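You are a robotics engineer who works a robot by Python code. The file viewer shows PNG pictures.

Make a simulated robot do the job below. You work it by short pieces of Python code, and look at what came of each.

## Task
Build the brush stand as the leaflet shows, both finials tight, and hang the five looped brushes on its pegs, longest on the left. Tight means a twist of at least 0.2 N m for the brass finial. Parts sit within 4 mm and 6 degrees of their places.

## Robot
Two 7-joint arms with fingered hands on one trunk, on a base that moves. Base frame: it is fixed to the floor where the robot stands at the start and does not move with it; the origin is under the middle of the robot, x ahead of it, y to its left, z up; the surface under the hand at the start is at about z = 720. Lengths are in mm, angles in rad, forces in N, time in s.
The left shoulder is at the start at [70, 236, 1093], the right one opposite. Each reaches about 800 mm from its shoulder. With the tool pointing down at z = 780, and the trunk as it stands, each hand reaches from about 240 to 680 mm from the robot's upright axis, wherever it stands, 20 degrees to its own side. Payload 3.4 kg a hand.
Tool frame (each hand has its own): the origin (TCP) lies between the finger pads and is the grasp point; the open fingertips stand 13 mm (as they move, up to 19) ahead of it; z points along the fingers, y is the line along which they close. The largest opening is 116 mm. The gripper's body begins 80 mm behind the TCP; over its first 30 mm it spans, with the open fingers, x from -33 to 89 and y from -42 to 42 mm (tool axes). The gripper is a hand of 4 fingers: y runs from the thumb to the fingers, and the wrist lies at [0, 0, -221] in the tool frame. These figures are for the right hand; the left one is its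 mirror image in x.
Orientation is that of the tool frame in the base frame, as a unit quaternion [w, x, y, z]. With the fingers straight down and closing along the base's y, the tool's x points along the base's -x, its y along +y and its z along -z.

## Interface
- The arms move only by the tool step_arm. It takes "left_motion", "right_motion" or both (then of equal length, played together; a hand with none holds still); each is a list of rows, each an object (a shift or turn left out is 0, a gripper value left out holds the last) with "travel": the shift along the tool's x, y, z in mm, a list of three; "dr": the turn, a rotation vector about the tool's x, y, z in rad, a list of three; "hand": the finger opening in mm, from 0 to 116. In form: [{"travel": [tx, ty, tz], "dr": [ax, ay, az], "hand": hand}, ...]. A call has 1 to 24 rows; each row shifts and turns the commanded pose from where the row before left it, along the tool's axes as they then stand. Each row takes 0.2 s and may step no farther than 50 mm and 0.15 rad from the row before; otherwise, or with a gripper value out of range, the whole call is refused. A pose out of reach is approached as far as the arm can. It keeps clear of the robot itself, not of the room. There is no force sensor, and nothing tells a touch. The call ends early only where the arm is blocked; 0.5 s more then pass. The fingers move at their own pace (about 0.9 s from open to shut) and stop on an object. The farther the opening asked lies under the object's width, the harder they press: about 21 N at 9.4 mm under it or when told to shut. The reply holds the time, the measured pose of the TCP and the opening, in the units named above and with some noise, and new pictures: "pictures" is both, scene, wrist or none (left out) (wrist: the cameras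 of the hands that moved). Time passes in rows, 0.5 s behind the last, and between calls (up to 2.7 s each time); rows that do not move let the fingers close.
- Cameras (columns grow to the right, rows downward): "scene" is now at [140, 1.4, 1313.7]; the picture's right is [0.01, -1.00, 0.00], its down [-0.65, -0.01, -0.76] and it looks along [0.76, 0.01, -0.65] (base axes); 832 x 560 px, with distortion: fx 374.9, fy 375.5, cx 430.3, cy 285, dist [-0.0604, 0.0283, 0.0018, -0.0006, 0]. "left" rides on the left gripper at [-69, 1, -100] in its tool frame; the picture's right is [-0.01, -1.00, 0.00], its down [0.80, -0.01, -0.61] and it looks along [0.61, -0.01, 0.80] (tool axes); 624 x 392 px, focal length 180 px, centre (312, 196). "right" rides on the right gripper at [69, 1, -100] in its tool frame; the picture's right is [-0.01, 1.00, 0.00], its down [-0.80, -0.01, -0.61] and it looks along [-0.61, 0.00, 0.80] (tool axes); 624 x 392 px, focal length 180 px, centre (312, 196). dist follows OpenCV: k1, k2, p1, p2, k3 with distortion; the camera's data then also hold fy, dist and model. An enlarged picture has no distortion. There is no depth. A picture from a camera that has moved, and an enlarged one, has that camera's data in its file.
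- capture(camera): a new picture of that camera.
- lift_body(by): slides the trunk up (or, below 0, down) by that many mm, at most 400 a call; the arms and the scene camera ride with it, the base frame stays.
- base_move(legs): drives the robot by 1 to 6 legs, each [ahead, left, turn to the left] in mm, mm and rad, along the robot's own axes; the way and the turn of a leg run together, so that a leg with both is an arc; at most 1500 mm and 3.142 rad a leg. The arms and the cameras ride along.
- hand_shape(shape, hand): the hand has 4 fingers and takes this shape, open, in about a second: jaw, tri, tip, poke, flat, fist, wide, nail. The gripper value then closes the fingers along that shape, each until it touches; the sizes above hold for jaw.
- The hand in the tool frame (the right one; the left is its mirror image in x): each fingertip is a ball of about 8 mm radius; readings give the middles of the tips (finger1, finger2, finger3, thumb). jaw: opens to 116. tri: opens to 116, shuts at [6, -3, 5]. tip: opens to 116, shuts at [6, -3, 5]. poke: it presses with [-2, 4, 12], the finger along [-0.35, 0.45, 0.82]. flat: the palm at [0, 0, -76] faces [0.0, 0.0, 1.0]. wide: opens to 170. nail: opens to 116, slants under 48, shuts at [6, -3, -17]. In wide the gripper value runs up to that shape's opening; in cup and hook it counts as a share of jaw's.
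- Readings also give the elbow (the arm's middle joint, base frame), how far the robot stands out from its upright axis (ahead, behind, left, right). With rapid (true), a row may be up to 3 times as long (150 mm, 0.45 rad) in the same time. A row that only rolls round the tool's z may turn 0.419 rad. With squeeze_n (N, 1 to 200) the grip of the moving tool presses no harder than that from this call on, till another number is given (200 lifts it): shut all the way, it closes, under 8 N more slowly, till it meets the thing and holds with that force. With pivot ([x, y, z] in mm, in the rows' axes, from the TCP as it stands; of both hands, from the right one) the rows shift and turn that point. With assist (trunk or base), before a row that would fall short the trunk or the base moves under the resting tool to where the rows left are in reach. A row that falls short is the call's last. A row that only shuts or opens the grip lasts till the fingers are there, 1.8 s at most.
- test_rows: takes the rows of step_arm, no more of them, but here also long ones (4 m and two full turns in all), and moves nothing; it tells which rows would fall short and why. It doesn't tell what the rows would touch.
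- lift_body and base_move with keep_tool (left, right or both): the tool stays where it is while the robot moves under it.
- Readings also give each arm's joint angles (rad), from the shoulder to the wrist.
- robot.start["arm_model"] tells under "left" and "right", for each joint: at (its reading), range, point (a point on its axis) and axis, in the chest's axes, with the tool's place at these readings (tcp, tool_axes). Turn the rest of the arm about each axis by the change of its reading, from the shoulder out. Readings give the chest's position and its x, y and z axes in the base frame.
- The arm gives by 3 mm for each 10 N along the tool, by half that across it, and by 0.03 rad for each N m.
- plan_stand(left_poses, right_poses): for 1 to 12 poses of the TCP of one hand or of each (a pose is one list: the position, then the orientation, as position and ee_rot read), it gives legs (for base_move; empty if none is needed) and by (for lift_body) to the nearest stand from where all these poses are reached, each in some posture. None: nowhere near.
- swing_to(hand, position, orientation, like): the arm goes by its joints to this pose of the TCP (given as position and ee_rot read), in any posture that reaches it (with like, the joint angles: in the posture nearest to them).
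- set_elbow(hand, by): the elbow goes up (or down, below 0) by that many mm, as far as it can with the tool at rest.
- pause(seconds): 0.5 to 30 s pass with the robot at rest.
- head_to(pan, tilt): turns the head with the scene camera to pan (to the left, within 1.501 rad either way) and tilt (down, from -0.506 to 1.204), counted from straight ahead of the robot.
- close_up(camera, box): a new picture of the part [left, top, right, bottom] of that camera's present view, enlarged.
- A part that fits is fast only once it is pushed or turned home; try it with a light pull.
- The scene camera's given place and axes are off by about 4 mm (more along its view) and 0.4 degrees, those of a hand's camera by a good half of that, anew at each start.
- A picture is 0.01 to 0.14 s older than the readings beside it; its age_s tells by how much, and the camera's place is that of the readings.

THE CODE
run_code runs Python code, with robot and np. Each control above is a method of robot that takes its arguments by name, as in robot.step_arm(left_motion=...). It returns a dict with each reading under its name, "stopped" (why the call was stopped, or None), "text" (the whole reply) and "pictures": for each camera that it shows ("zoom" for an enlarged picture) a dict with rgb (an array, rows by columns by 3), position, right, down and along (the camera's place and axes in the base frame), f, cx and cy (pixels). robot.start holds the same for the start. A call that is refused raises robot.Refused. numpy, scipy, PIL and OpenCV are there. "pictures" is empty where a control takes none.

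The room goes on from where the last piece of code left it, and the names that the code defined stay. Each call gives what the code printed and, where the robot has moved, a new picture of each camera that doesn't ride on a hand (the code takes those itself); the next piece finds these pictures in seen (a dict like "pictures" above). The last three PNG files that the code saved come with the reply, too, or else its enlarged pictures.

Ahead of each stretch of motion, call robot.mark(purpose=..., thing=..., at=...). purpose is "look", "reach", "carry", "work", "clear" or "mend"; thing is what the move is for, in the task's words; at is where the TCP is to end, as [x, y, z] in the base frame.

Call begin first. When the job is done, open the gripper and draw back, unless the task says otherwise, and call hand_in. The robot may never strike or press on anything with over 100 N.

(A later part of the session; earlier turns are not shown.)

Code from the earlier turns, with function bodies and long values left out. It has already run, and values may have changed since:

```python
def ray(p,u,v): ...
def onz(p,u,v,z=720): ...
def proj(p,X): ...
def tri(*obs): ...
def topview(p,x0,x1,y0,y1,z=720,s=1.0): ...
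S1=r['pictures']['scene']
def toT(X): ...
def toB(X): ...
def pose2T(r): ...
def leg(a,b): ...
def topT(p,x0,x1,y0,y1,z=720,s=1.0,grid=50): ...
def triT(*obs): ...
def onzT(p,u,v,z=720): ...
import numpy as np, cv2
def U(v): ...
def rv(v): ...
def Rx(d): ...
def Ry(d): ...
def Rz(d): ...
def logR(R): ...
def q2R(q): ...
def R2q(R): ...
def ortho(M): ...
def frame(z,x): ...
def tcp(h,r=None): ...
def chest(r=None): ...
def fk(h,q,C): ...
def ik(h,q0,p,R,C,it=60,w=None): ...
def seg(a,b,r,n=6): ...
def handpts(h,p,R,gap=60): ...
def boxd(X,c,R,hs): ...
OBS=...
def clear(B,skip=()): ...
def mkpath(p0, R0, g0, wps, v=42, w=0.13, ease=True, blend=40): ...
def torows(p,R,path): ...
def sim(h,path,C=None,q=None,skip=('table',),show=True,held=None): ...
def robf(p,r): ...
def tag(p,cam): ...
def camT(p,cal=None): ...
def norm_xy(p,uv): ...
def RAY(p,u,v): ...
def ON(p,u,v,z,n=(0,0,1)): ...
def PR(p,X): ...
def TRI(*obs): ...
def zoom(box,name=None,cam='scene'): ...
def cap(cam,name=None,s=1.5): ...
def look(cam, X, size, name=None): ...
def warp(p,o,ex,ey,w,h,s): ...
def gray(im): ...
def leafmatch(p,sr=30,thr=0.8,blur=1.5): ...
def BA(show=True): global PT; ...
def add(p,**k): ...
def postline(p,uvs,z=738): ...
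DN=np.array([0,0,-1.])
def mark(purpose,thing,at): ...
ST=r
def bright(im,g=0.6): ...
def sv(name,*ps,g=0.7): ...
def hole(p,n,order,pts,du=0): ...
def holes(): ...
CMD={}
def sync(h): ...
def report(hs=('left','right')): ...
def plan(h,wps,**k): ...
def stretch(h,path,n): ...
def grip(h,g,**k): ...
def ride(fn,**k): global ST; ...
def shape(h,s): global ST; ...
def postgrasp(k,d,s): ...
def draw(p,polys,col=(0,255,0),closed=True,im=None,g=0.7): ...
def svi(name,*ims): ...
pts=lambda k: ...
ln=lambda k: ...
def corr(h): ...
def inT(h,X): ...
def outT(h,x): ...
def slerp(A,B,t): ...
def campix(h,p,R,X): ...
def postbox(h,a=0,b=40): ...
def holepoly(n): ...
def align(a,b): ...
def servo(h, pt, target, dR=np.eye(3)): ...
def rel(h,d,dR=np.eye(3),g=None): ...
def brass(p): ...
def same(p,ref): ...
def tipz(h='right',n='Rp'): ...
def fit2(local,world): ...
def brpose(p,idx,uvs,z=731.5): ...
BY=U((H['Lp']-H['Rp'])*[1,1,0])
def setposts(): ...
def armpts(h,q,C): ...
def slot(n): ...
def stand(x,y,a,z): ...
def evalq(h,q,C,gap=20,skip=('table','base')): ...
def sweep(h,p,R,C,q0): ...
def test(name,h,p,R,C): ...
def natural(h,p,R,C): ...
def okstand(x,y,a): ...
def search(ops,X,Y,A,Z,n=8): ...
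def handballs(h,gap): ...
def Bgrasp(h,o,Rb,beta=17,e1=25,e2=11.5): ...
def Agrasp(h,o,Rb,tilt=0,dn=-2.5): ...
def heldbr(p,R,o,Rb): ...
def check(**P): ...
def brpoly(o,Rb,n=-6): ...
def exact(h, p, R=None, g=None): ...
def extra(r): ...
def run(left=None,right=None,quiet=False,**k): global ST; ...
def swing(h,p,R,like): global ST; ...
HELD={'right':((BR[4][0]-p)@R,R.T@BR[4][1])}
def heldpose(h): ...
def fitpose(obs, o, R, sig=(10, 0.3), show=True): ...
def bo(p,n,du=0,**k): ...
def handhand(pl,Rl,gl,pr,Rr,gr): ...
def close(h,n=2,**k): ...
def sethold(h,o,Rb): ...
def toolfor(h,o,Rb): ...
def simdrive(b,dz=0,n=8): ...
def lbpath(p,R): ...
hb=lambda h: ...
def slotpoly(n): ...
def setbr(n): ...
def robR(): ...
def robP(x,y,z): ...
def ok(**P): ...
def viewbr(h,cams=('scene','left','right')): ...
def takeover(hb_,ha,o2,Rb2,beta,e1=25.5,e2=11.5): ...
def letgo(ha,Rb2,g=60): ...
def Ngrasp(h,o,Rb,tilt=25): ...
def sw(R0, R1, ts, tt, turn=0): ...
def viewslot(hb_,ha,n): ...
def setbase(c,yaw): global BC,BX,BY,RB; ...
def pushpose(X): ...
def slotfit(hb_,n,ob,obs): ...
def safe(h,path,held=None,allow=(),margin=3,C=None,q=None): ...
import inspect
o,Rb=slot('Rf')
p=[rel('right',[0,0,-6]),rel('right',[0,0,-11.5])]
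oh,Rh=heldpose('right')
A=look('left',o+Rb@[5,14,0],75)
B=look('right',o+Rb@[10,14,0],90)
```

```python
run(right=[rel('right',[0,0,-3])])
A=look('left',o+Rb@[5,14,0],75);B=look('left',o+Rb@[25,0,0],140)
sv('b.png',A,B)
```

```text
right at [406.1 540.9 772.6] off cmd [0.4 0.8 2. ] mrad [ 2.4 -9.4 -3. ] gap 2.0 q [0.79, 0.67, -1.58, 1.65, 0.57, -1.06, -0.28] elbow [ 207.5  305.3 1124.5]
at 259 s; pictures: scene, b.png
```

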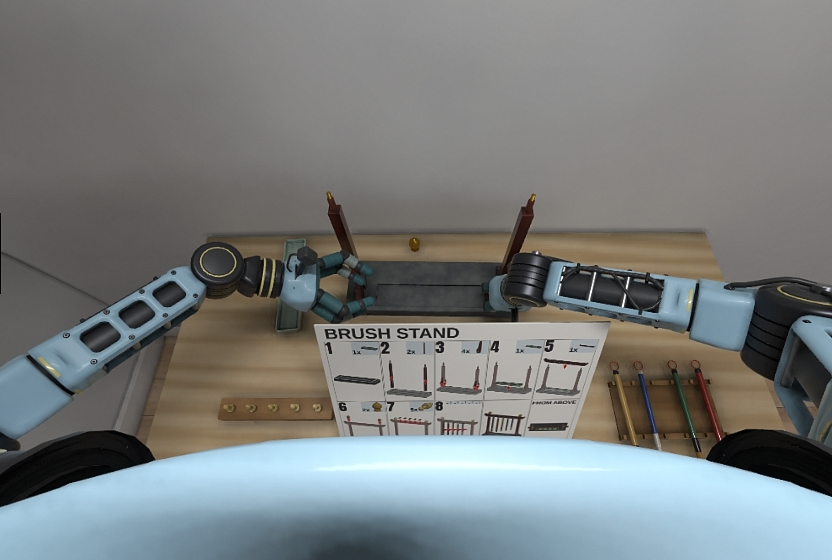

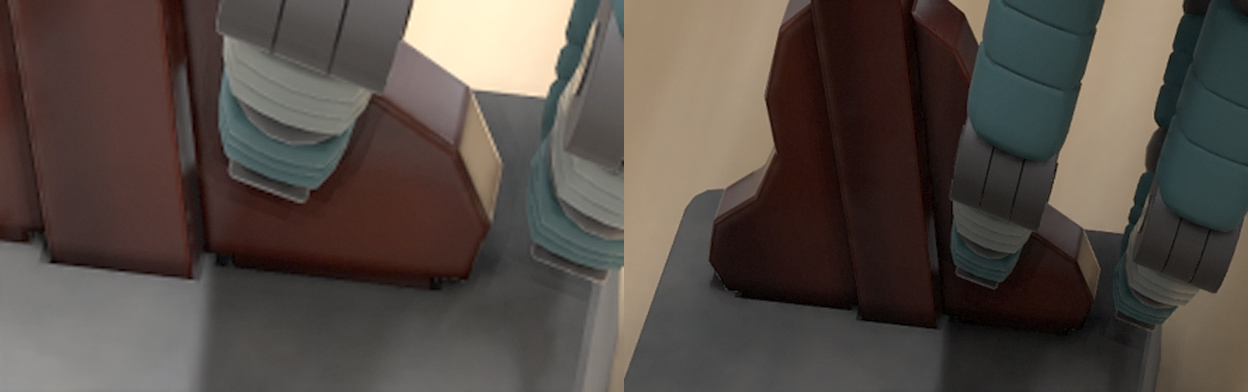

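```python
setbr('Rf')
T1=look('scene',[471,1001,728],420);T2=look('scene',[425,690,749],420)
sv('a.png',T1);sv('b.png',T2)
print(ST.keys())
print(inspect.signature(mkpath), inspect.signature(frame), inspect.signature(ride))
print(frame([0,0,-1],[1,0,0]))
print(CMD['left'])
```

```text
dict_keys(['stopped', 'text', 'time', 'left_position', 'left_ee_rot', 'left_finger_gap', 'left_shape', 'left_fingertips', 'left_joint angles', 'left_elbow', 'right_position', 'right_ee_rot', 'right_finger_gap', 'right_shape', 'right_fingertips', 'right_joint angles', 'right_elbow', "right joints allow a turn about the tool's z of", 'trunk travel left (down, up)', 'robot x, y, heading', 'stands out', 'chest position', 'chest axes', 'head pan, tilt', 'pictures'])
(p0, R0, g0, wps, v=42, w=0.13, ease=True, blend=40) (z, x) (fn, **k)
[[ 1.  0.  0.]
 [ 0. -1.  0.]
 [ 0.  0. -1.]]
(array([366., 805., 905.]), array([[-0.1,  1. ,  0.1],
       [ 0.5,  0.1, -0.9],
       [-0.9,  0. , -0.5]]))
at 262 s; pictures: a.png, b.png
```

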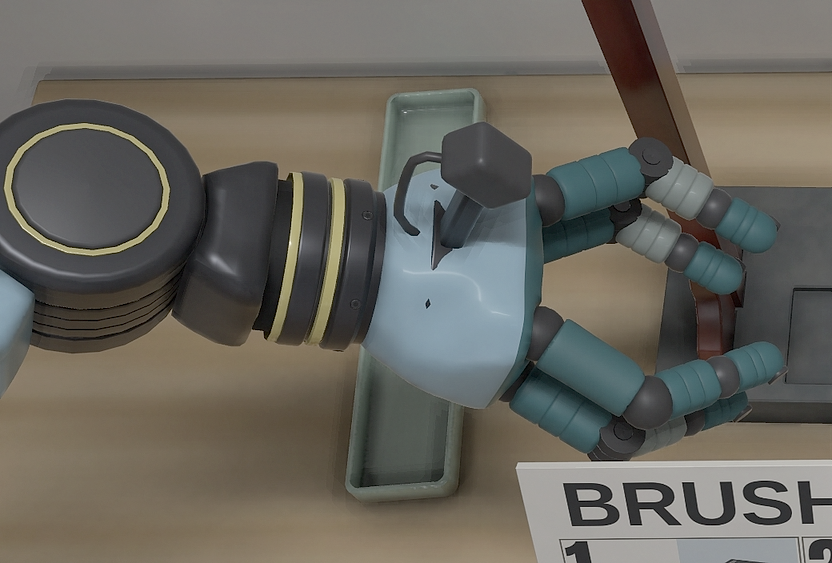

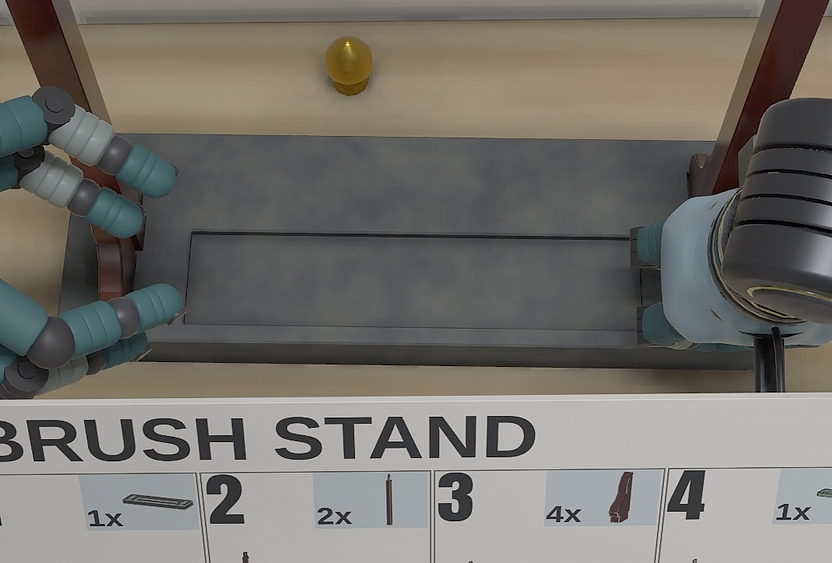

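```python
for z in(731,733.5,736):
    c=np.array([ON(T1,u,v,z) for u,v in[(387,93),(484,87),(457,484),(345,489)]]);print(z,c.tolist(),c.mean(0),[round(np.linalg.norm(c[i]-c[(i+1)%4]),1) for i in range(4)])
print(ON(T1,400,501,719.5))
print([ON(T2,u,v,749.5) for u,v in[(191,231),(640,237),(640,331),(185,323)]])
pl,Rl=tcp('left');cc,M=camT(T1)
for zt,px in[(-150,173),(-175,185),(-221,210)]:
    X=pl+Rl[:,2]*zt;print(zt,PR(T1,X),px*((X-cc)@M[:,2])/T1['f']/2)
svi('a.png',draw(T1,[np.array([pl+Rl[:,2]*z]) for z in(-80,-100,-120,-140,-160,-180,-200,-221)]))
```

```text
731 [[584.7992751262842, 1037.759459628092, 731.0], [588.2384506944516, 985.256002805982, 731.0], [358.9721058774039, 966.1017655194707, 731.0], [356.84770243529624, 1019.9966661380158, 731.0]] [ 472.2 1002.3  731. ] [np.float64(52.6), np.float64(230.1), np.float64(53.9), np.float64(228.6)]
733.5 [[583.1437337192924, 1036.5986050586462, 733.5], [586.571400243501, 984.2708486567608, 733.5], [358.07228477792637, 965.1807101504828, 733.5], [355.95499055490825, 1018.8952539456909, 733.5]] [ 470.9 1001.2  733.5] [np.float64(52.4), np.float64(229.3), np.float64(53.8), np.float64(227.9)]
736 [[581.4881923123006, 1035.4377504892002, 736.0000000000001], [584.9043497925503, 983.2856945075397, 736.0], [357.17246367844893, 964.2596547814949, 736.0], [355.06227867452026, 1017.7938417533659, 736.0]] [ 469.7 1000.2  736. ] [np.float64(52.3), np.float64(228.5), np.float64(53.6), np.float64(227.1)]
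[354.5 997.  719.5]
[array([455. , 806.3, 749.5]), array([449.6, 574.3, 749.5]), array([397.1, 578. , 749.5]), array([403.3, 806.4, 749.5])]
-150 [[323.2 258.1]] 29.859070350376275
-175 [[243.9 247.3]] 31.22141231984616
-221 [[ 88.1 226. ]] 33.96007243496123
at 262 s; pictures: a.png
```

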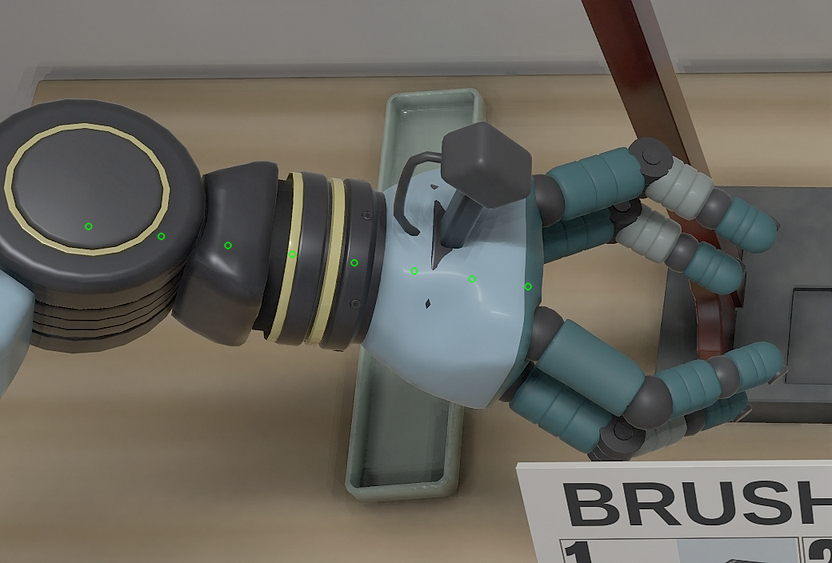

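```python
TC=np.array([471,1001.2,733.5]);ty=4.2
RC=np.array([426,690.5,749.5])
for s in(1,-1):
    Rg=frame(DN,Rz(ty)@[s,0,0])
    p0,R0=CMD['left']
    p=plan('left',[(np.array([380,930,880.]),sw(R0,Rg,0.5,0.3),60),(TC+[0,0,75],Rg,72),(TC+[0,0,3],Rg,72)])
    try: q=safe('left',p,allow=('hand-tray','hand-table'))
    except AssertionError as e: print(e);continue
    for t in(1,-1):
        Rp=frame(DN,BY*t)
        p2=mkpath(*p[-1],[(TC+[0,0,40],Rg,0),(np.array([375,1000,840.]),Rp,0),(np.array([368,800,840.]),Rp,0),(RC+[0,0,70],Rp,0),(RC+[0,0,12],Rp,0)])
        try: print(s,t);safe('left',p2,allow=('hand-tray','hand-table','hand-base'),q=q)
        except AssertionError as e: print(e)
```

```text
left 18 rows; ik err 0.0 q [0.72, 0.57, -1.14, 0.87, 1.06, -1.08, -1.21] q2max 1.12 elbow [ 213.4 1050.  1113.4] {'hand-table': (3, 17), 'hand-postL': (18, 1), 'hand-tray': (10, 17)}
1 1
left 22 rows; ik err 0.2 q [0.7, -0.01, -1.17, 0.9, 0.66, -1.3, 0.84] q2max 1.02 elbow [ 226.1  895.7 1087.1] {'hand-table': (26, 0), 'hand-base': (-1, 21), 'hand-postL': (24, 16), 'hand-tray': (13, 0), 'arm-leaf': (21, 21), 'arm-postL': (34, 16), 'arm-tipL': (24, 16)}
1 -1
left 23 rows; ik err 0.3 q [0.82, 0.02, -1.41, 0.9, 0.88, -1.22, -2.21] q2max 1.09 elbow [ 244.8  903.1 1105. ] {'hand-table': (26, 0), 'hand-base': (-1, 22), 'hand-postL': (23, 17), 'hand-tray': (13, 0), 'arm-postL': (34, 17), 'arm-tipL': (23, 17)}
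left 17 rows; ik err 0.1 q [0.68, 0.55, -1.04, 0.87, 0.99, -1.11, 1.91] q2max 1.16 elbow [ 209.  1046.8 1107. ] {'hand-table': (3, 16), 'hand-postL': (18, 0), 'hand-tray': (10, 16)}
-1 1
left 23 rows; ik err 0.1 q [0.79, 0.02, -1.35, 0.9, 0.82, -1.24, 0.91] q2max 1.08 elbow [ 240.   901.7 1099.9] {'hand-table': (26, 0), 'hand-base': (-1, 22), 'hand-postL': (23, 17), 'hand-tray': (13, 0), 'arm-leaf': (32, 22), 'arm-postL': (34, 17), 'arm-tipL': (23, 17)}
-1 -1
left 22 rows; ik err 56.0 q [0.26, -0.4, 0.09, 1.13, -0.25, -1.37, 3.0] q2max 0.84 elbow [ 133.   821.  1051.5] {'hand-table': (26, 0), 'hand-base': (-1, 21), 'hand-postL': (24, 16), 'hand-tray': (13, 0), 'arm-leaf': (-19, 21), 'arm-postL': (-4, 21), 'arm-tipL': (2, 19)}
('too close', {'arm-leaf': (-19, 21), 'arm-postL': (-4, 21), 'arm-tipL': (2, 19)}, np.float64(56.0298888908661))
at 262 s; pictures: none, as the robot has not moved
```

```python
p0,R0=CMD['right']
mark('clear','right front bracket',p0+[0,0,60])
pr=[(p0+[0,0,2.5],R0,0),(p0+[0,0,2.5],R0,32),(p0+[0,0,3],R0,32)]
pr+=mkpath(*pr[-1],[(p0+[-3,0,62],R0,32)])
safe('right',pr,allow=('hand-post','hand-br','hand-bu','arm-leaf','hand-base'))
Rg=frame(DN,Rz(ty)@[-1,0,0])
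pl0,Rl0=CMD['left']
pl=plan('left',[(np.array([380,930,880.]),sw(Rl0,Rg,0.5,0.3),60),(TC+[0,0,75],Rg,72)])
safe('left',pl)
pr2=mkpath(*pr[-1],[(np.array([395,450,880.]),R0,40),(np.array([390,350,900.]),R0,40)])
safe('right',pr+pr2,allow=('hand-post','hand-br','hand-bu','arm-leaf','hand-base'))
ok(left=pl,right=pr+pr2)
run(right=pr)
mark('reach','tray',TC+[0,0,3])
run(left=pl,right=pr2)
L1=cap('left');S1=look('scene',[450,690,760],520)
sv('a.png',L1);sv('b.png',S1)
```

```text
right 5 rows; ik err 0.1 q [0.87, 0.75, -1.54, 1.83, 0.66, -1.19, -0.3] q2max 0.75 elbow [ 206.9  287.8 1147.6] {'hand-leaf': (30, 4), 'hand-strut': (24, 1), 'hand-table': (34, 0), 'hand-base': (5, 1), 'hand-postR': (5, 0), 'hand-brRb': (24, 0), 'hand-buRb': (24, 0), 'hand-brRf': (-7, 0), 'hand-buRf': (-6, 0), 'arm-leaf': (1, 0)}
left 16 rows; ik err 0.2 q [0.7, 0.72, -1.01, 1.22, 1.01, -1.29, 2.04] q2max 1.16 elbow [ 196.2 1088.4 1129.4] {'hand-postL': (18, 0)}
right 12 rows; ik err 0.2 q [0.94, 1.38, -1.48, 2.03, 0.98, -0.96, -0.72] q2max 1.38 elbow [ 104.7  190.7 1243.5] {'hand-leaf': (-4, 8), 'hand-strut': (24, 1), 'hand-table': (34, 0), 'hand-base': (5, 1), 'hand-postR': (5, 0), 'hand-brRb': (24, 0), 'hand-buRb': (24, 0), 'hand-brRf': (-7, 0), 'hand-buRf': (-6, 0), 'arm-leaf': (1, 0)}
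Traceback (most recent call last):
  File "code129", line 11, in <module>
    safe('right',pr+pr2,allow=('hand-post','hand-br','hand-bu','arm-leaf','hand-base'))
    ~~~~^^^^^^^^^^^^^^^^^^^^^^^^^^^^^^^^^^^^^^^^^^^^^^^^^^^^^^^^^^^^^^^^^^^^^^^^^^^^^^^
  File "code107", line 13, in safe
    assert not bad and err<3,('too close',bad,err)
           ^^^^^^^^^^^^^^^^^
AssertionError: ('too close', {'hand-leaf': (-4, 8)}, np.float64(0.17584907215002088))
at 262 s; pictures: none, as the robot has not moved
```

```python
pr2=mkpath(*pr[-1],[(np.array([410,470,835.]),R0,40),(np.array([415,360,850.]),R0,40)])
safe('right',pr+pr2,allow=('hand-post','hand-br','hand-bu','arm-leaf','hand-base'),margin=12)
ok(left=pl,right=pr+pr2)
run(right=pr)
mark('reach','tray',TC+[0,0,3])
run(left=pl,right=pr2)
L1=cap('left');S1=look('scene',[450,690,760],520)
sv('a.png',L1);sv('b.png',S1)
```

```text
right 11 rows; ik err 0.1 q [0.9, 1.2, -1.52, 1.83, 0.92, -0.9, -0.71] q2max 1.2 elbow [ 136.9  208.3 1212.9] {'hand-leaf': (30, 4), 'hand-strut': (24, 1), 'hand-table': (34, 0), 'hand-base': (5, 1), 'hand-postR': (5, 0), 'hand-brRb': (24, 0), 'hand-buRb': (24, 0), 'hand-brRf': (-7, 0), 'hand-buRf': (-6, 0), 'arm-leaf': (1, 0)}
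right at [403.3 539.7 831.5] off cmd [ 0.6 -0.4 -1.1] mrad [ 2.  -5.  -3.1] gap 31.9 q [0.85, 0.76, -1.54, 1.86, 0.64, -1.2, -0.28] elbow [ 208.9  286.5 1146.5]
left at [471.9 999.9 808. ] off cmd [ 0.9 -1.3 -0.5] mrad [ 2.8 -0.5 -6. ] gap 70.9 q [0.68, 0.74, -1.0, 1.25, 1.0, -1.29, 2.05] elbow [ 197.4 1090.8 1129.1]
right at [414.3 360.6 849. ] off cmd [-0.7  0.6 -1. ] mrad [ 2.  -5.  -3.1] gap 39.4 q [0.88, 1.22, -1.5, 1.86, 0.9, -0.89, -0.69] elbow [ 137.6  207.1 1215.1]
at 271 s; pictures: scene, a.png, b.png
```

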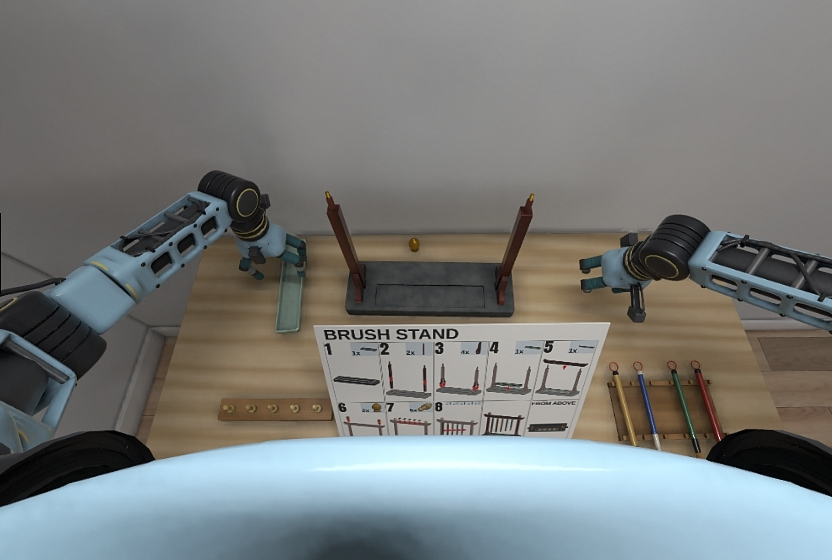

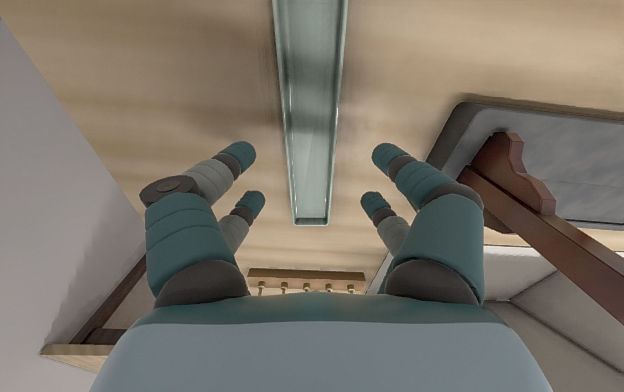

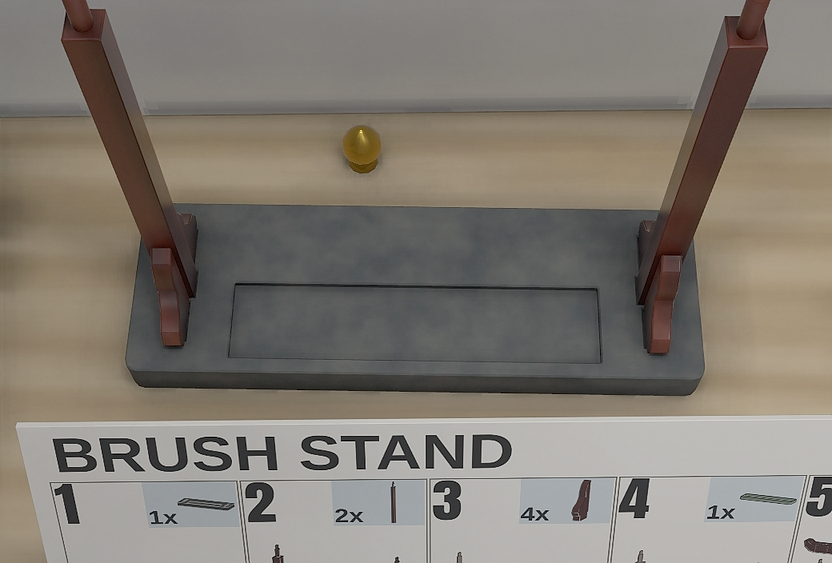

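```python
L2=look('left',[357,992,730],110);S2=look('scene',[357,992,730],110);R2=look('right',[426,690,750],300)
sv('a.png',L2,S2);sv('b.png',R2)
rc=np.array([ON(S1,u,v,749.5) for u,v in[(234,283),(599,288),(602,362.5),(228,357)]]);print(rc,rc.mean(0))
```

```text
[[455.4 806.3 749.5]
 [449.8 573.6 749.5]
 [398.4 575.3 749.5]
 [404.1 807.1 749.5]] [426.9 690.6 749.5]
at 271 s; pictures: a.png, b.png
```

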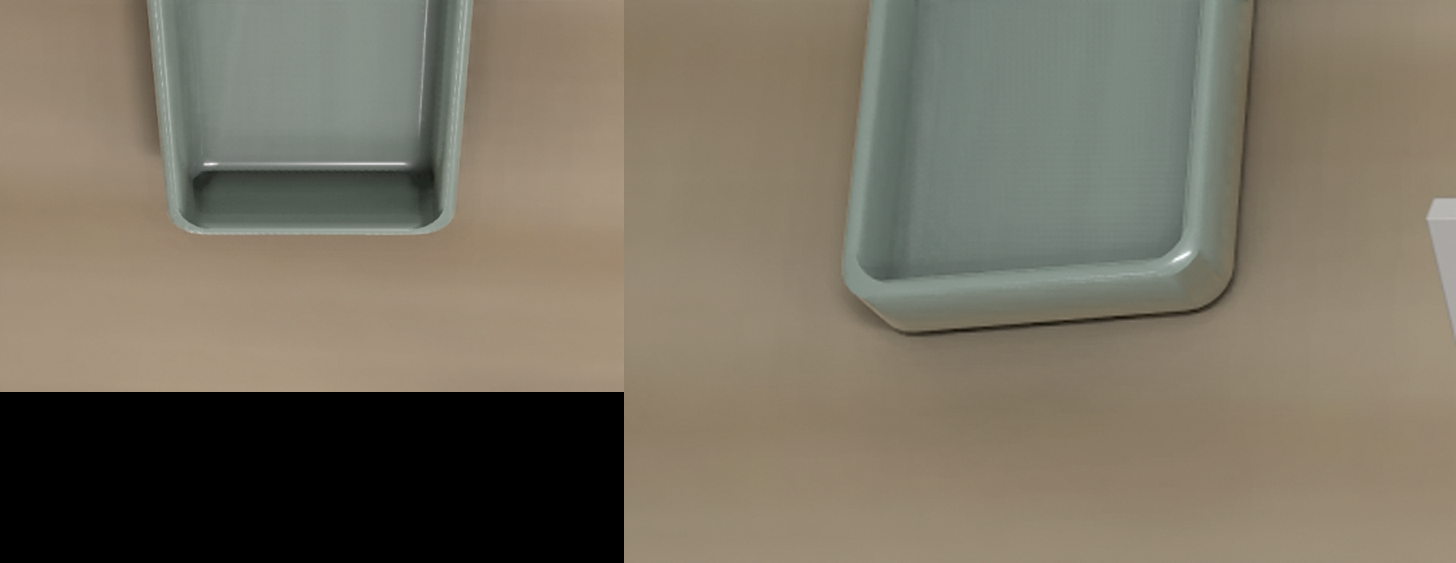

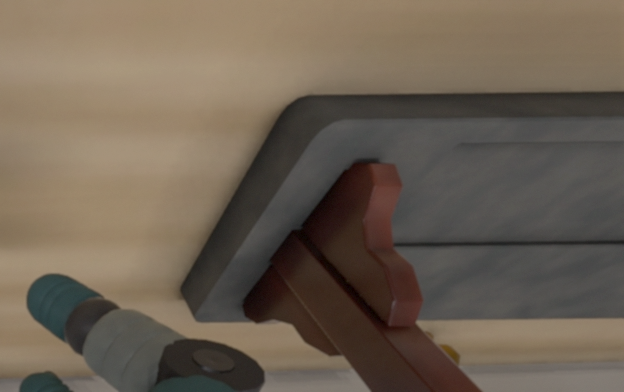

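```python
print(TRI((L2,168,234),(S2,216,294)),TRI((L2,455,234),(S2,575,268)))
print('bottom',[ON(S2,u-624,v,719.5) for u,v in[(905,331),(1200,309),(1234,260),(1252,10)]])
for z in(733.5,737,740):
    c=np.array([ON(L1,u,v,z) for u,v in[(273,1),(348,1),(328,225),(293.5,225)]]);print(z,c.tolist(),np.linalg.norm(c[0]-c[1]),np.linalg.norm(c[2]-c[3]))
    c=np.array([ON(L2,u,v,z) for u,v in[(168,234),(455,234)]]);print(c.tolist(),np.linalg.norm(c[0]-c[1]))
print('floor',ON(L2,310,168,722.5))
```

```text
(array([ 353.2, 1017.1,  737.3]), array([0., 0.])) (array([356.7, 967.4, 737.3]), array([0.5, 0.5]))
bottom [array([ 353.9, 1014.8,  719.5]), array([356.8, 973.5, 719.5]), array([364.1, 969.8, 719.5]), array([402.3, 972.8, 719.5])]
733.5 [[565.1197555815743, 1032.7934928505863, 733.5], [568.9634994484728, 982.9683590320092, 733.5], [354.54876547553977, 968.1472207424787, 733.5], [350.93422940276116, 1016.1573549673062, 733.5]] 49.973176074304476 48.146005642289516
[[349.1331120767355, 1017.3373283242521, 733.5], [352.9835522449082, 966.1837633157093, 733.5]] 51.29827582455278
737 [[564.5543137194669, 1032.2311345983871, 737.0], [568.3207419632881, 983.4082166920795, 737.0], [358.2188886942015, 968.8852006451464, 737.0], [354.67705780633617, 1015.929627067853, 737.0]] 48.967982341545515 47.17756483202254
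[[352.91216935328407, 1017.0858656551404, 737.0], [356.68515920451773, 966.9612375082135, 737.0]] 50.266428153243744
740 [[564.069649266232, 1031.749113239359, 740.0], [567.769806975987, 983.7852375435682, 740.0], [361.3647085959115, 969.517754847433, 740.0], [357.8851964379719, 1015.7344317254646, 740.0]] 48.10638771346626 46.347472708936614
[[356.1513613046115, 1016.8703262244733, 740.0], [359.8579651698973, 967.6276439589312, 740.0]] 49.38198729212181
floor [356.6 992.5 722.5]
at 271 s; pictures: none, as the robot has not moved
```

```python
TC=np.array([469.3,1000.7,719.5]);TRr=Rz(4.2)
OBS['tray']=(TC+[0,0,9],TRr,[115,25,9])
pl=plan('left',[(TC+[-0.3,0.6,19.3],Rg,66)])
safe('left',pl,allow=('hand-table',));run(left=pl)
close('left')
print(ST['left_fingertips'])
L1=cap('left');S1=look('scene',[470,1000,740],330);sv('a.png',L1,S1)
```

```text
left 4 rows; ik err 0.0 q [0.66, 0.58, -1.03, 0.93, 0.98, -1.12, 1.93] q2max 0.71 elbow [ 206.2 1053.8 1105.5] {'hand-table': (5, 3), 'hand-tray': (7, 3)}
left at [ 470.1 1001.2  738.6] off cmd [ 1.1 -0.1 -0.2] mrad [ 2.8 -0.5 -6. ] gap 65.7 q [0.65, 0.58, -1.01, 0.95, 0.96, -1.13, 1.93] elbow [ 202.3 1056.7 1106.2]
left at [ 471.1 1000.4  738.5] off cmd [ 2.1 -0.9 -0.3] mrad [ 2.8 -0.5 -6. ] gap 44.6 q [0.65, 0.58, -1.01, 0.94, 0.96, -1.13, 1.93] elbow [ 204.4 1051.9 1103.6]
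[[-19.0, 31.4, 3.6], [19.2, 30.8, 4.6], [19.4, -29.1, 5.6], [-18.8, -29.2, 4.5]]
at 275 s; pictures: scene, a.png
```

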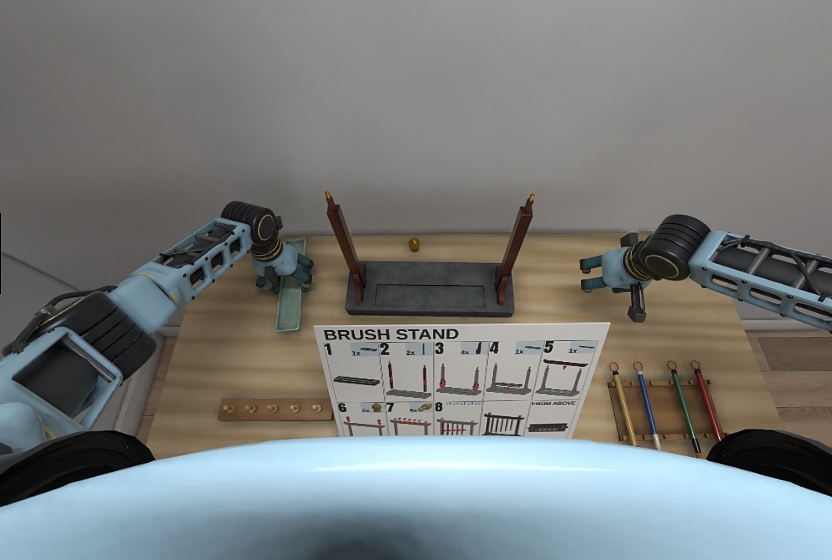

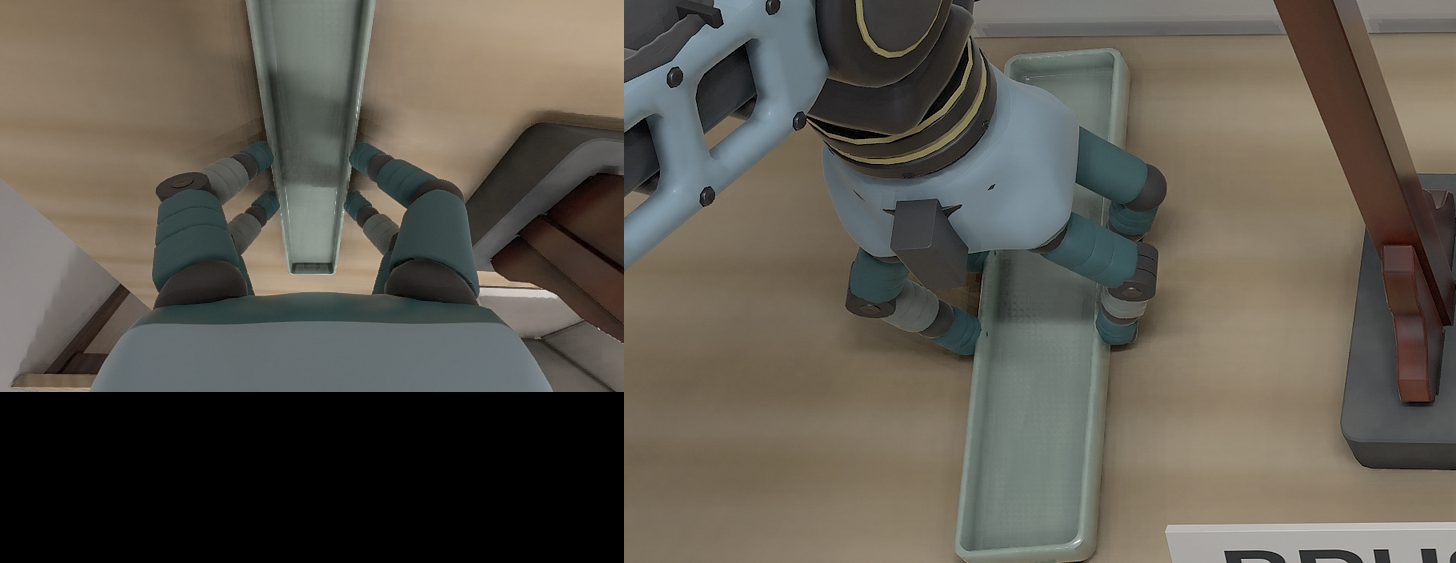

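```python
pm,Rm=tcp('left')
sethold('left',np.array([469.5,1000.2,719.5]),TRr)
del OBS['tray']
trayB=np.array([[*(HELD['left'][0]+HELD['left'][1]@[x,y,9]),10] for x in np.linspace(-106,106,13) for y in(-16,16)])
RC=np.array([426.6,690.4,749.5]);Rrec=Rz(-1.35-90)
pt,Rt=toolfor('left',RC+[0,0,12],Rrec)
p0,R0=CMD['left']
pl=plan('left',[(p0+[0,0,35],R0,0),(np.array([425,1015,835.]),slerp(R0,Rt,0.45),0),(np.array([375,960,845.]),Rt,0),(np.array([368,770,840.]),Rt,0),(np.array([pt[0]-5,pt[1],815.]),Rt,0),(pt,Rt,0)])
safe('left',pl,held=trayB,allow=('hand-table','held-table'));ok(left=pl)
mark('carry','tray into the recess of the base',pt-[0,0,17])
run(left=pl[:4]);L1=cap('left');print(ST['left_fingertips']);sv('a.png',L1)
```

```text
held [ 1.6 -0.1 19. ] [[-1.0, 0.01, -0.0], [0.01, 1.0, 0.0], [0.0, 0.0, -1.0]]
left 22 rows; ik err 0.2 q [0.79, 0.06, -1.32, 1.02, 0.8, -1.31, 0.93] q2max 1.03 elbow [ 244.3  913.9 1098.3] {'hand-table': (28, 0), 'hand-base': (17, 21), 'hand-postL': (25, 15), 'arm-tipL': (23, 16), 'held-wall': (20, 0), 'held-table': (22, 0), 'held-base': (11, 21), 'held-postR': (26, 21), 'held-postL': (13, 19), 'held-brLb': (29, 19), 'held-buLb': (31, 21), 'held-brRb': (33, 21), 'held-buRb': (33, 21), 'held-brLf': (11, 18), 'held-buLf': (27, 21), 'held-brRf': (29, 21), 'held-buRf': (29, 21)}
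left at [ 447.2 1007.4  805.5] off cmd [ 1.1 -1.1 -0.2] mrad [ 3.1 -2.2 -0.8] gap 44.5 q [0.65, 0.83, -1.04, 1.37, 1.03, -1.25, 1.72] elbow [ 179.1 1110.2 1135.6]
[[-19.0, 31.4, 3.6], [19.2, 30.8, 4.6], [19.4, -29.1, 5.6], [-18.8, -29.2, 4.5]]
at 277 s; pictures: scene, a.png
```

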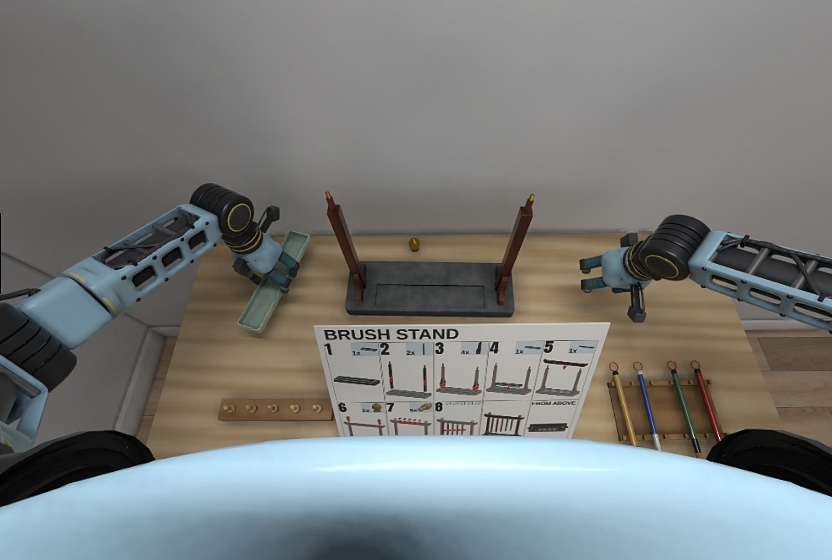

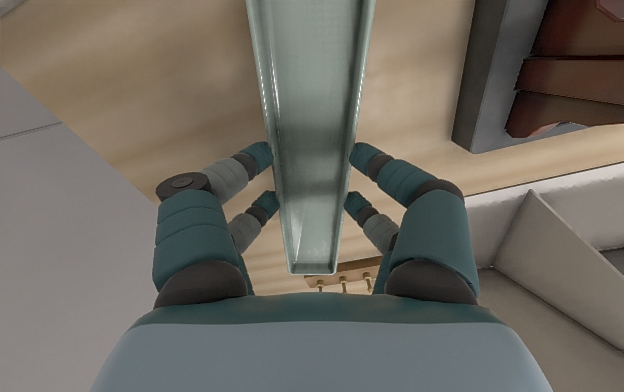

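```python
run(left=pl[4:])
def traypoly(o,R,z=18): return np.array([o+R@[x,y,z] for x,y in[(-114.5,-25),(114.5,-25),(114.5,25),(-114.5,25)]])
oh,Rh=heldpose('left');print(oh-RC,np.degrees(logR(Rh@Rrec.T)))
S1=look('scene',RC,330);L1=look('left',RC+[0,110,10],130)
rec=np.array([RC+Rrec@[x,y,0] for x,y in[(-116.3,-26),(116.3,-26),(116.3,26),(-116.3,26)]])
svi('a.png',draw(S1,[traypoly(oh,Rh),rec]));svi('b.png',draw(L1,[traypoly(oh,Rh),rec]),bright(L1['rgb']));sv('c.png',S1)
```

```text
left at [428.1 689.7 779.9] off cmd [ 1.5  1.  -0.6] mrad [-2.1 -0.7  1.6] gap 44.5 q [0.78, 0.07, -1.32, 1.03, 0.8, -1.31, 0.94] elbow [ 242.   917.3 1098.8]
[ 1.5  0.9 11.4] [-0.1 -0.   0.1]
at 282 s; pictures: scene, a.png, b.png, c.png
```

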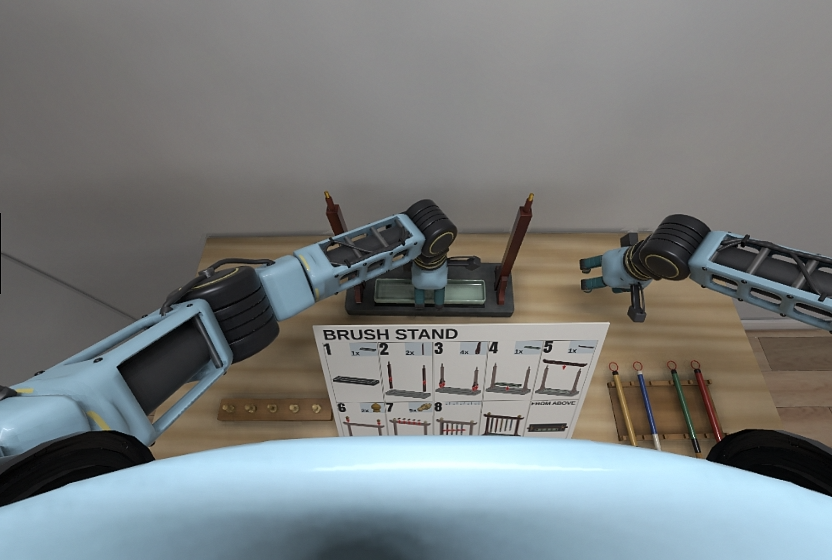

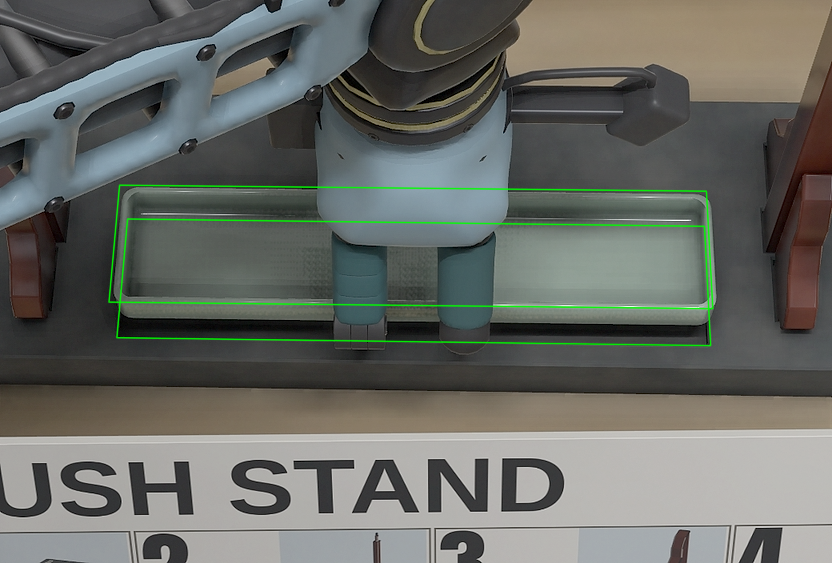

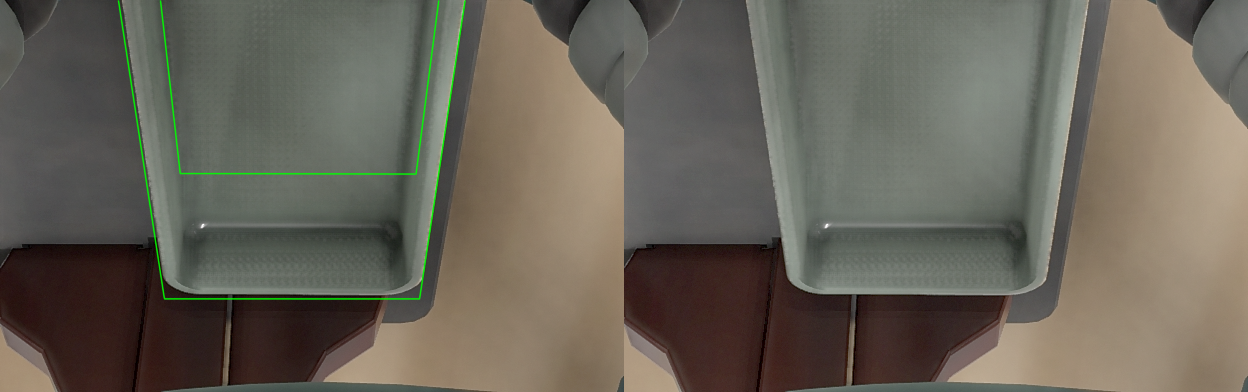

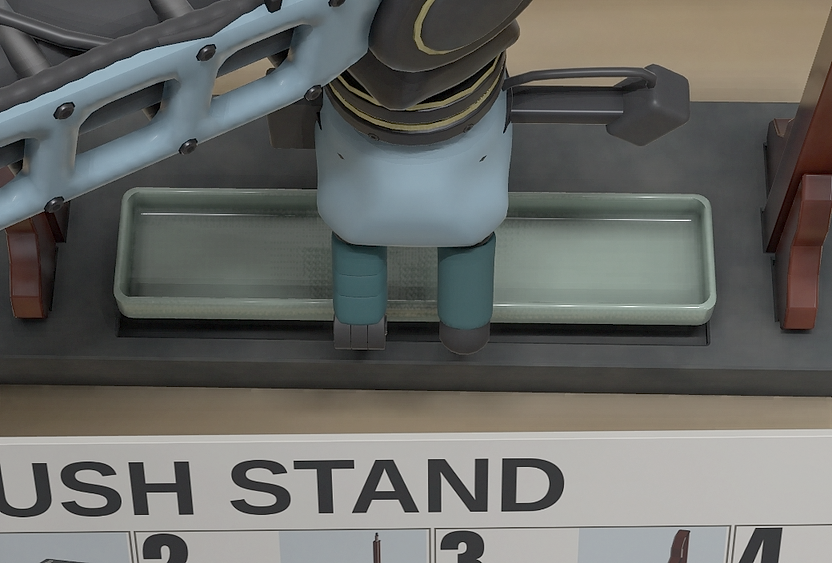

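```python
run(left=[rel('left',[0,0.4,-9]),rel('left',[0,0.4,-14]),rel('left',[0,0.4,-16.5])])
oh,Rh=heldpose('left');print(oh-RC)
S1=look('scene',RC,330);R2=look('right',RC+[0,-100,0],150)
sv('a.png',S1);sv('b.png',R2,cap('left'))
```

```text
left at [428.9 688.6 765.6] off cmd [ 2.2 -0.6  1.6] mrad [-2.1 -0.7  1.6] gap 44.5 q [0.77, 0.04, -1.32, 0.95, 0.79, -1.26, 0.91] elbow [ 240.5  910.4 1097.9]
[ 2.3 -0.2 -2.9]
at 284 s; pictures: scene, a.png, b.png
```

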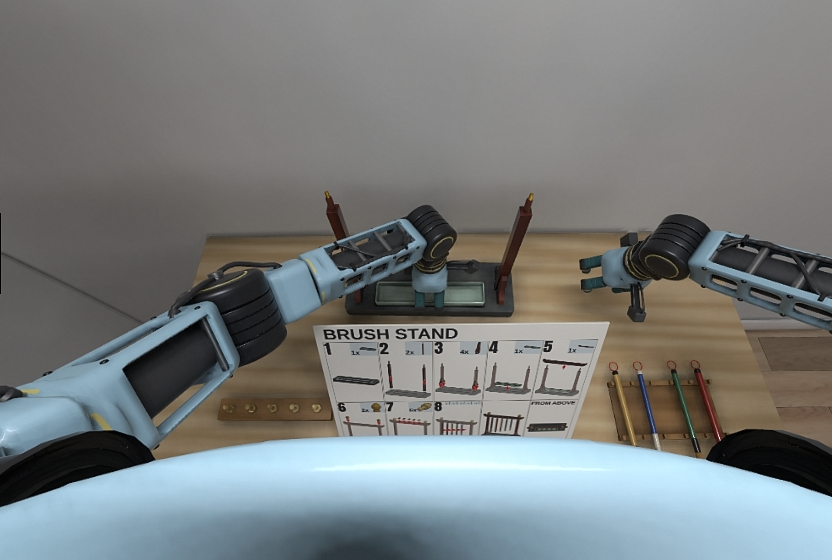

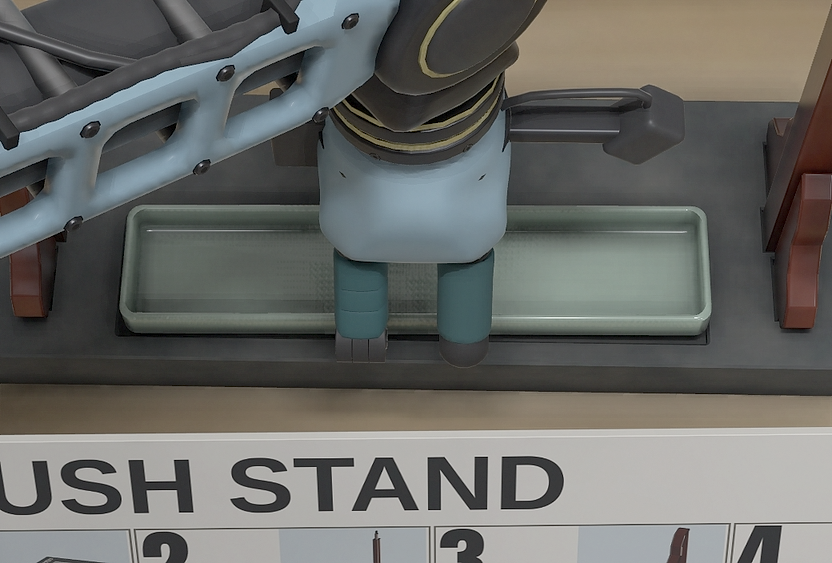

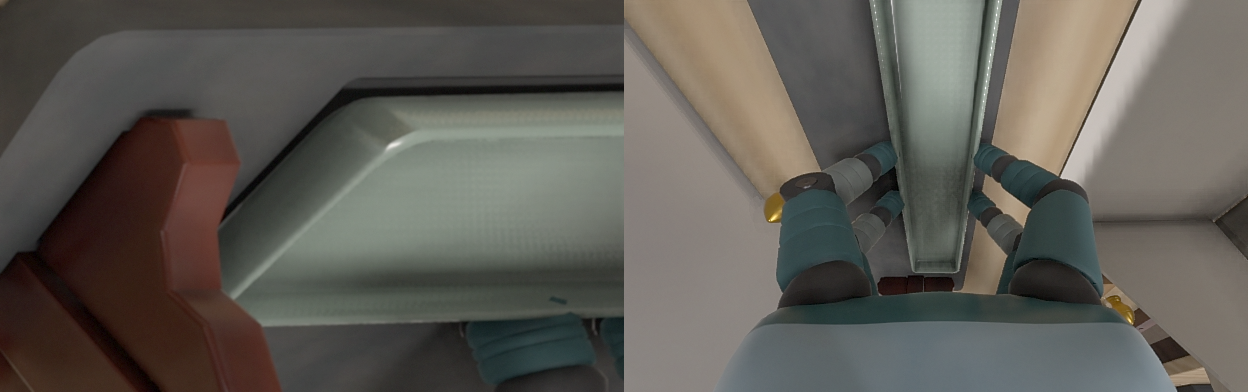

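```python
run(left=[rel('left',[-1,0,2]),rel('left',[-2.3,0.2,1.5]),rel('left',[-2.3,0.2,-1])])
oh,Rh=heldpose('left');print(oh-RC)
S1=look('scene',RC,330);R2=look('right',RC+[0,-100,0],150)
sv('a.png',S1);sv('b.png',R2,cap('left'))
```

```text
left at [425.9 688.8 764.1] off cmd [ 1.5 -0.6  1.1] mrad [-1.1 -5.1 -2.4] gap 44.5 q [0.77, 0.04, -1.32, 0.97, 0.78, -1.27, 0.92] elbow [ 237.5  911.1 1095.7]
[-0.7  0.  -4.4]
at 288 s; pictures: scene, a.png, b.png
```

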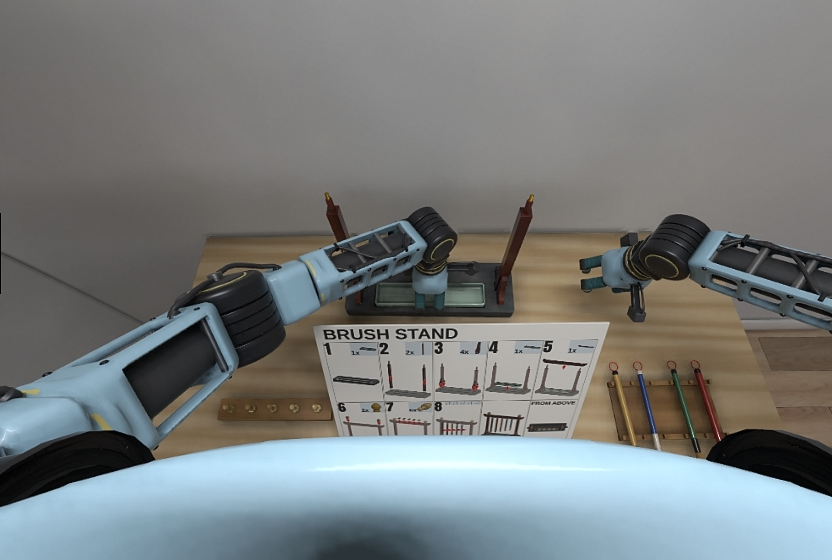

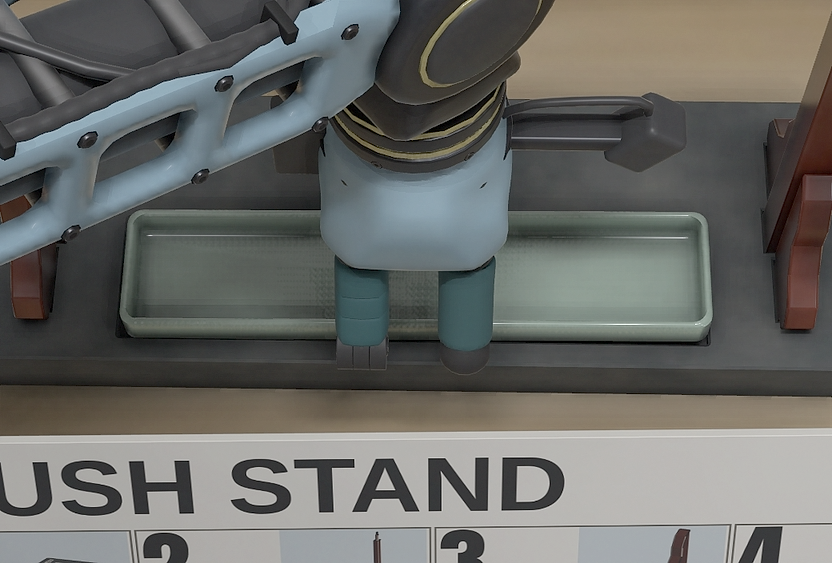

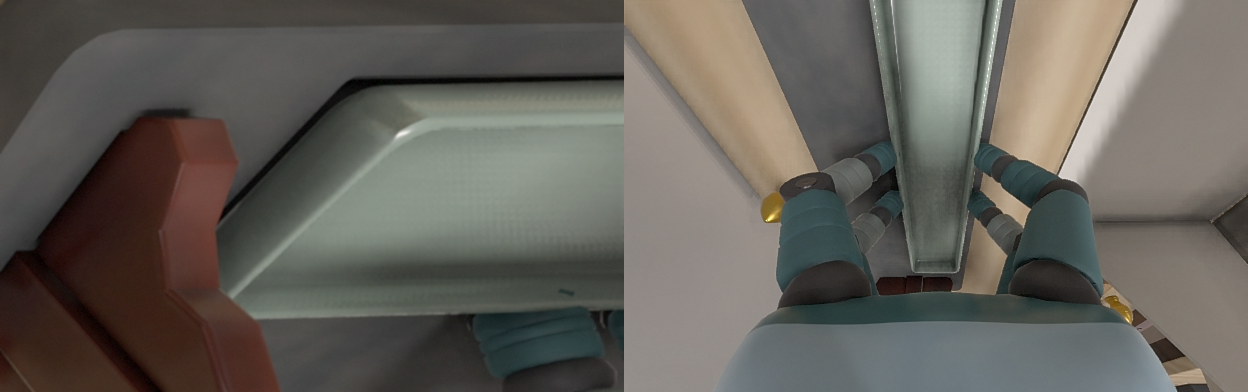

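```python
Sa=look('scene',RC+[0,112,4],90);Sb=look('scene',RC+[0,-112,4],90);R2=look('right',RC+[-12,-112,4],70);L2=look('left',RC+[0,112,4],90)
sv('a.png',Sa,Sb,g=0.55);sv('b.png',R2,L2,g=0.55)
```

```text
at 292 s; pictures: a.png, b.png
```

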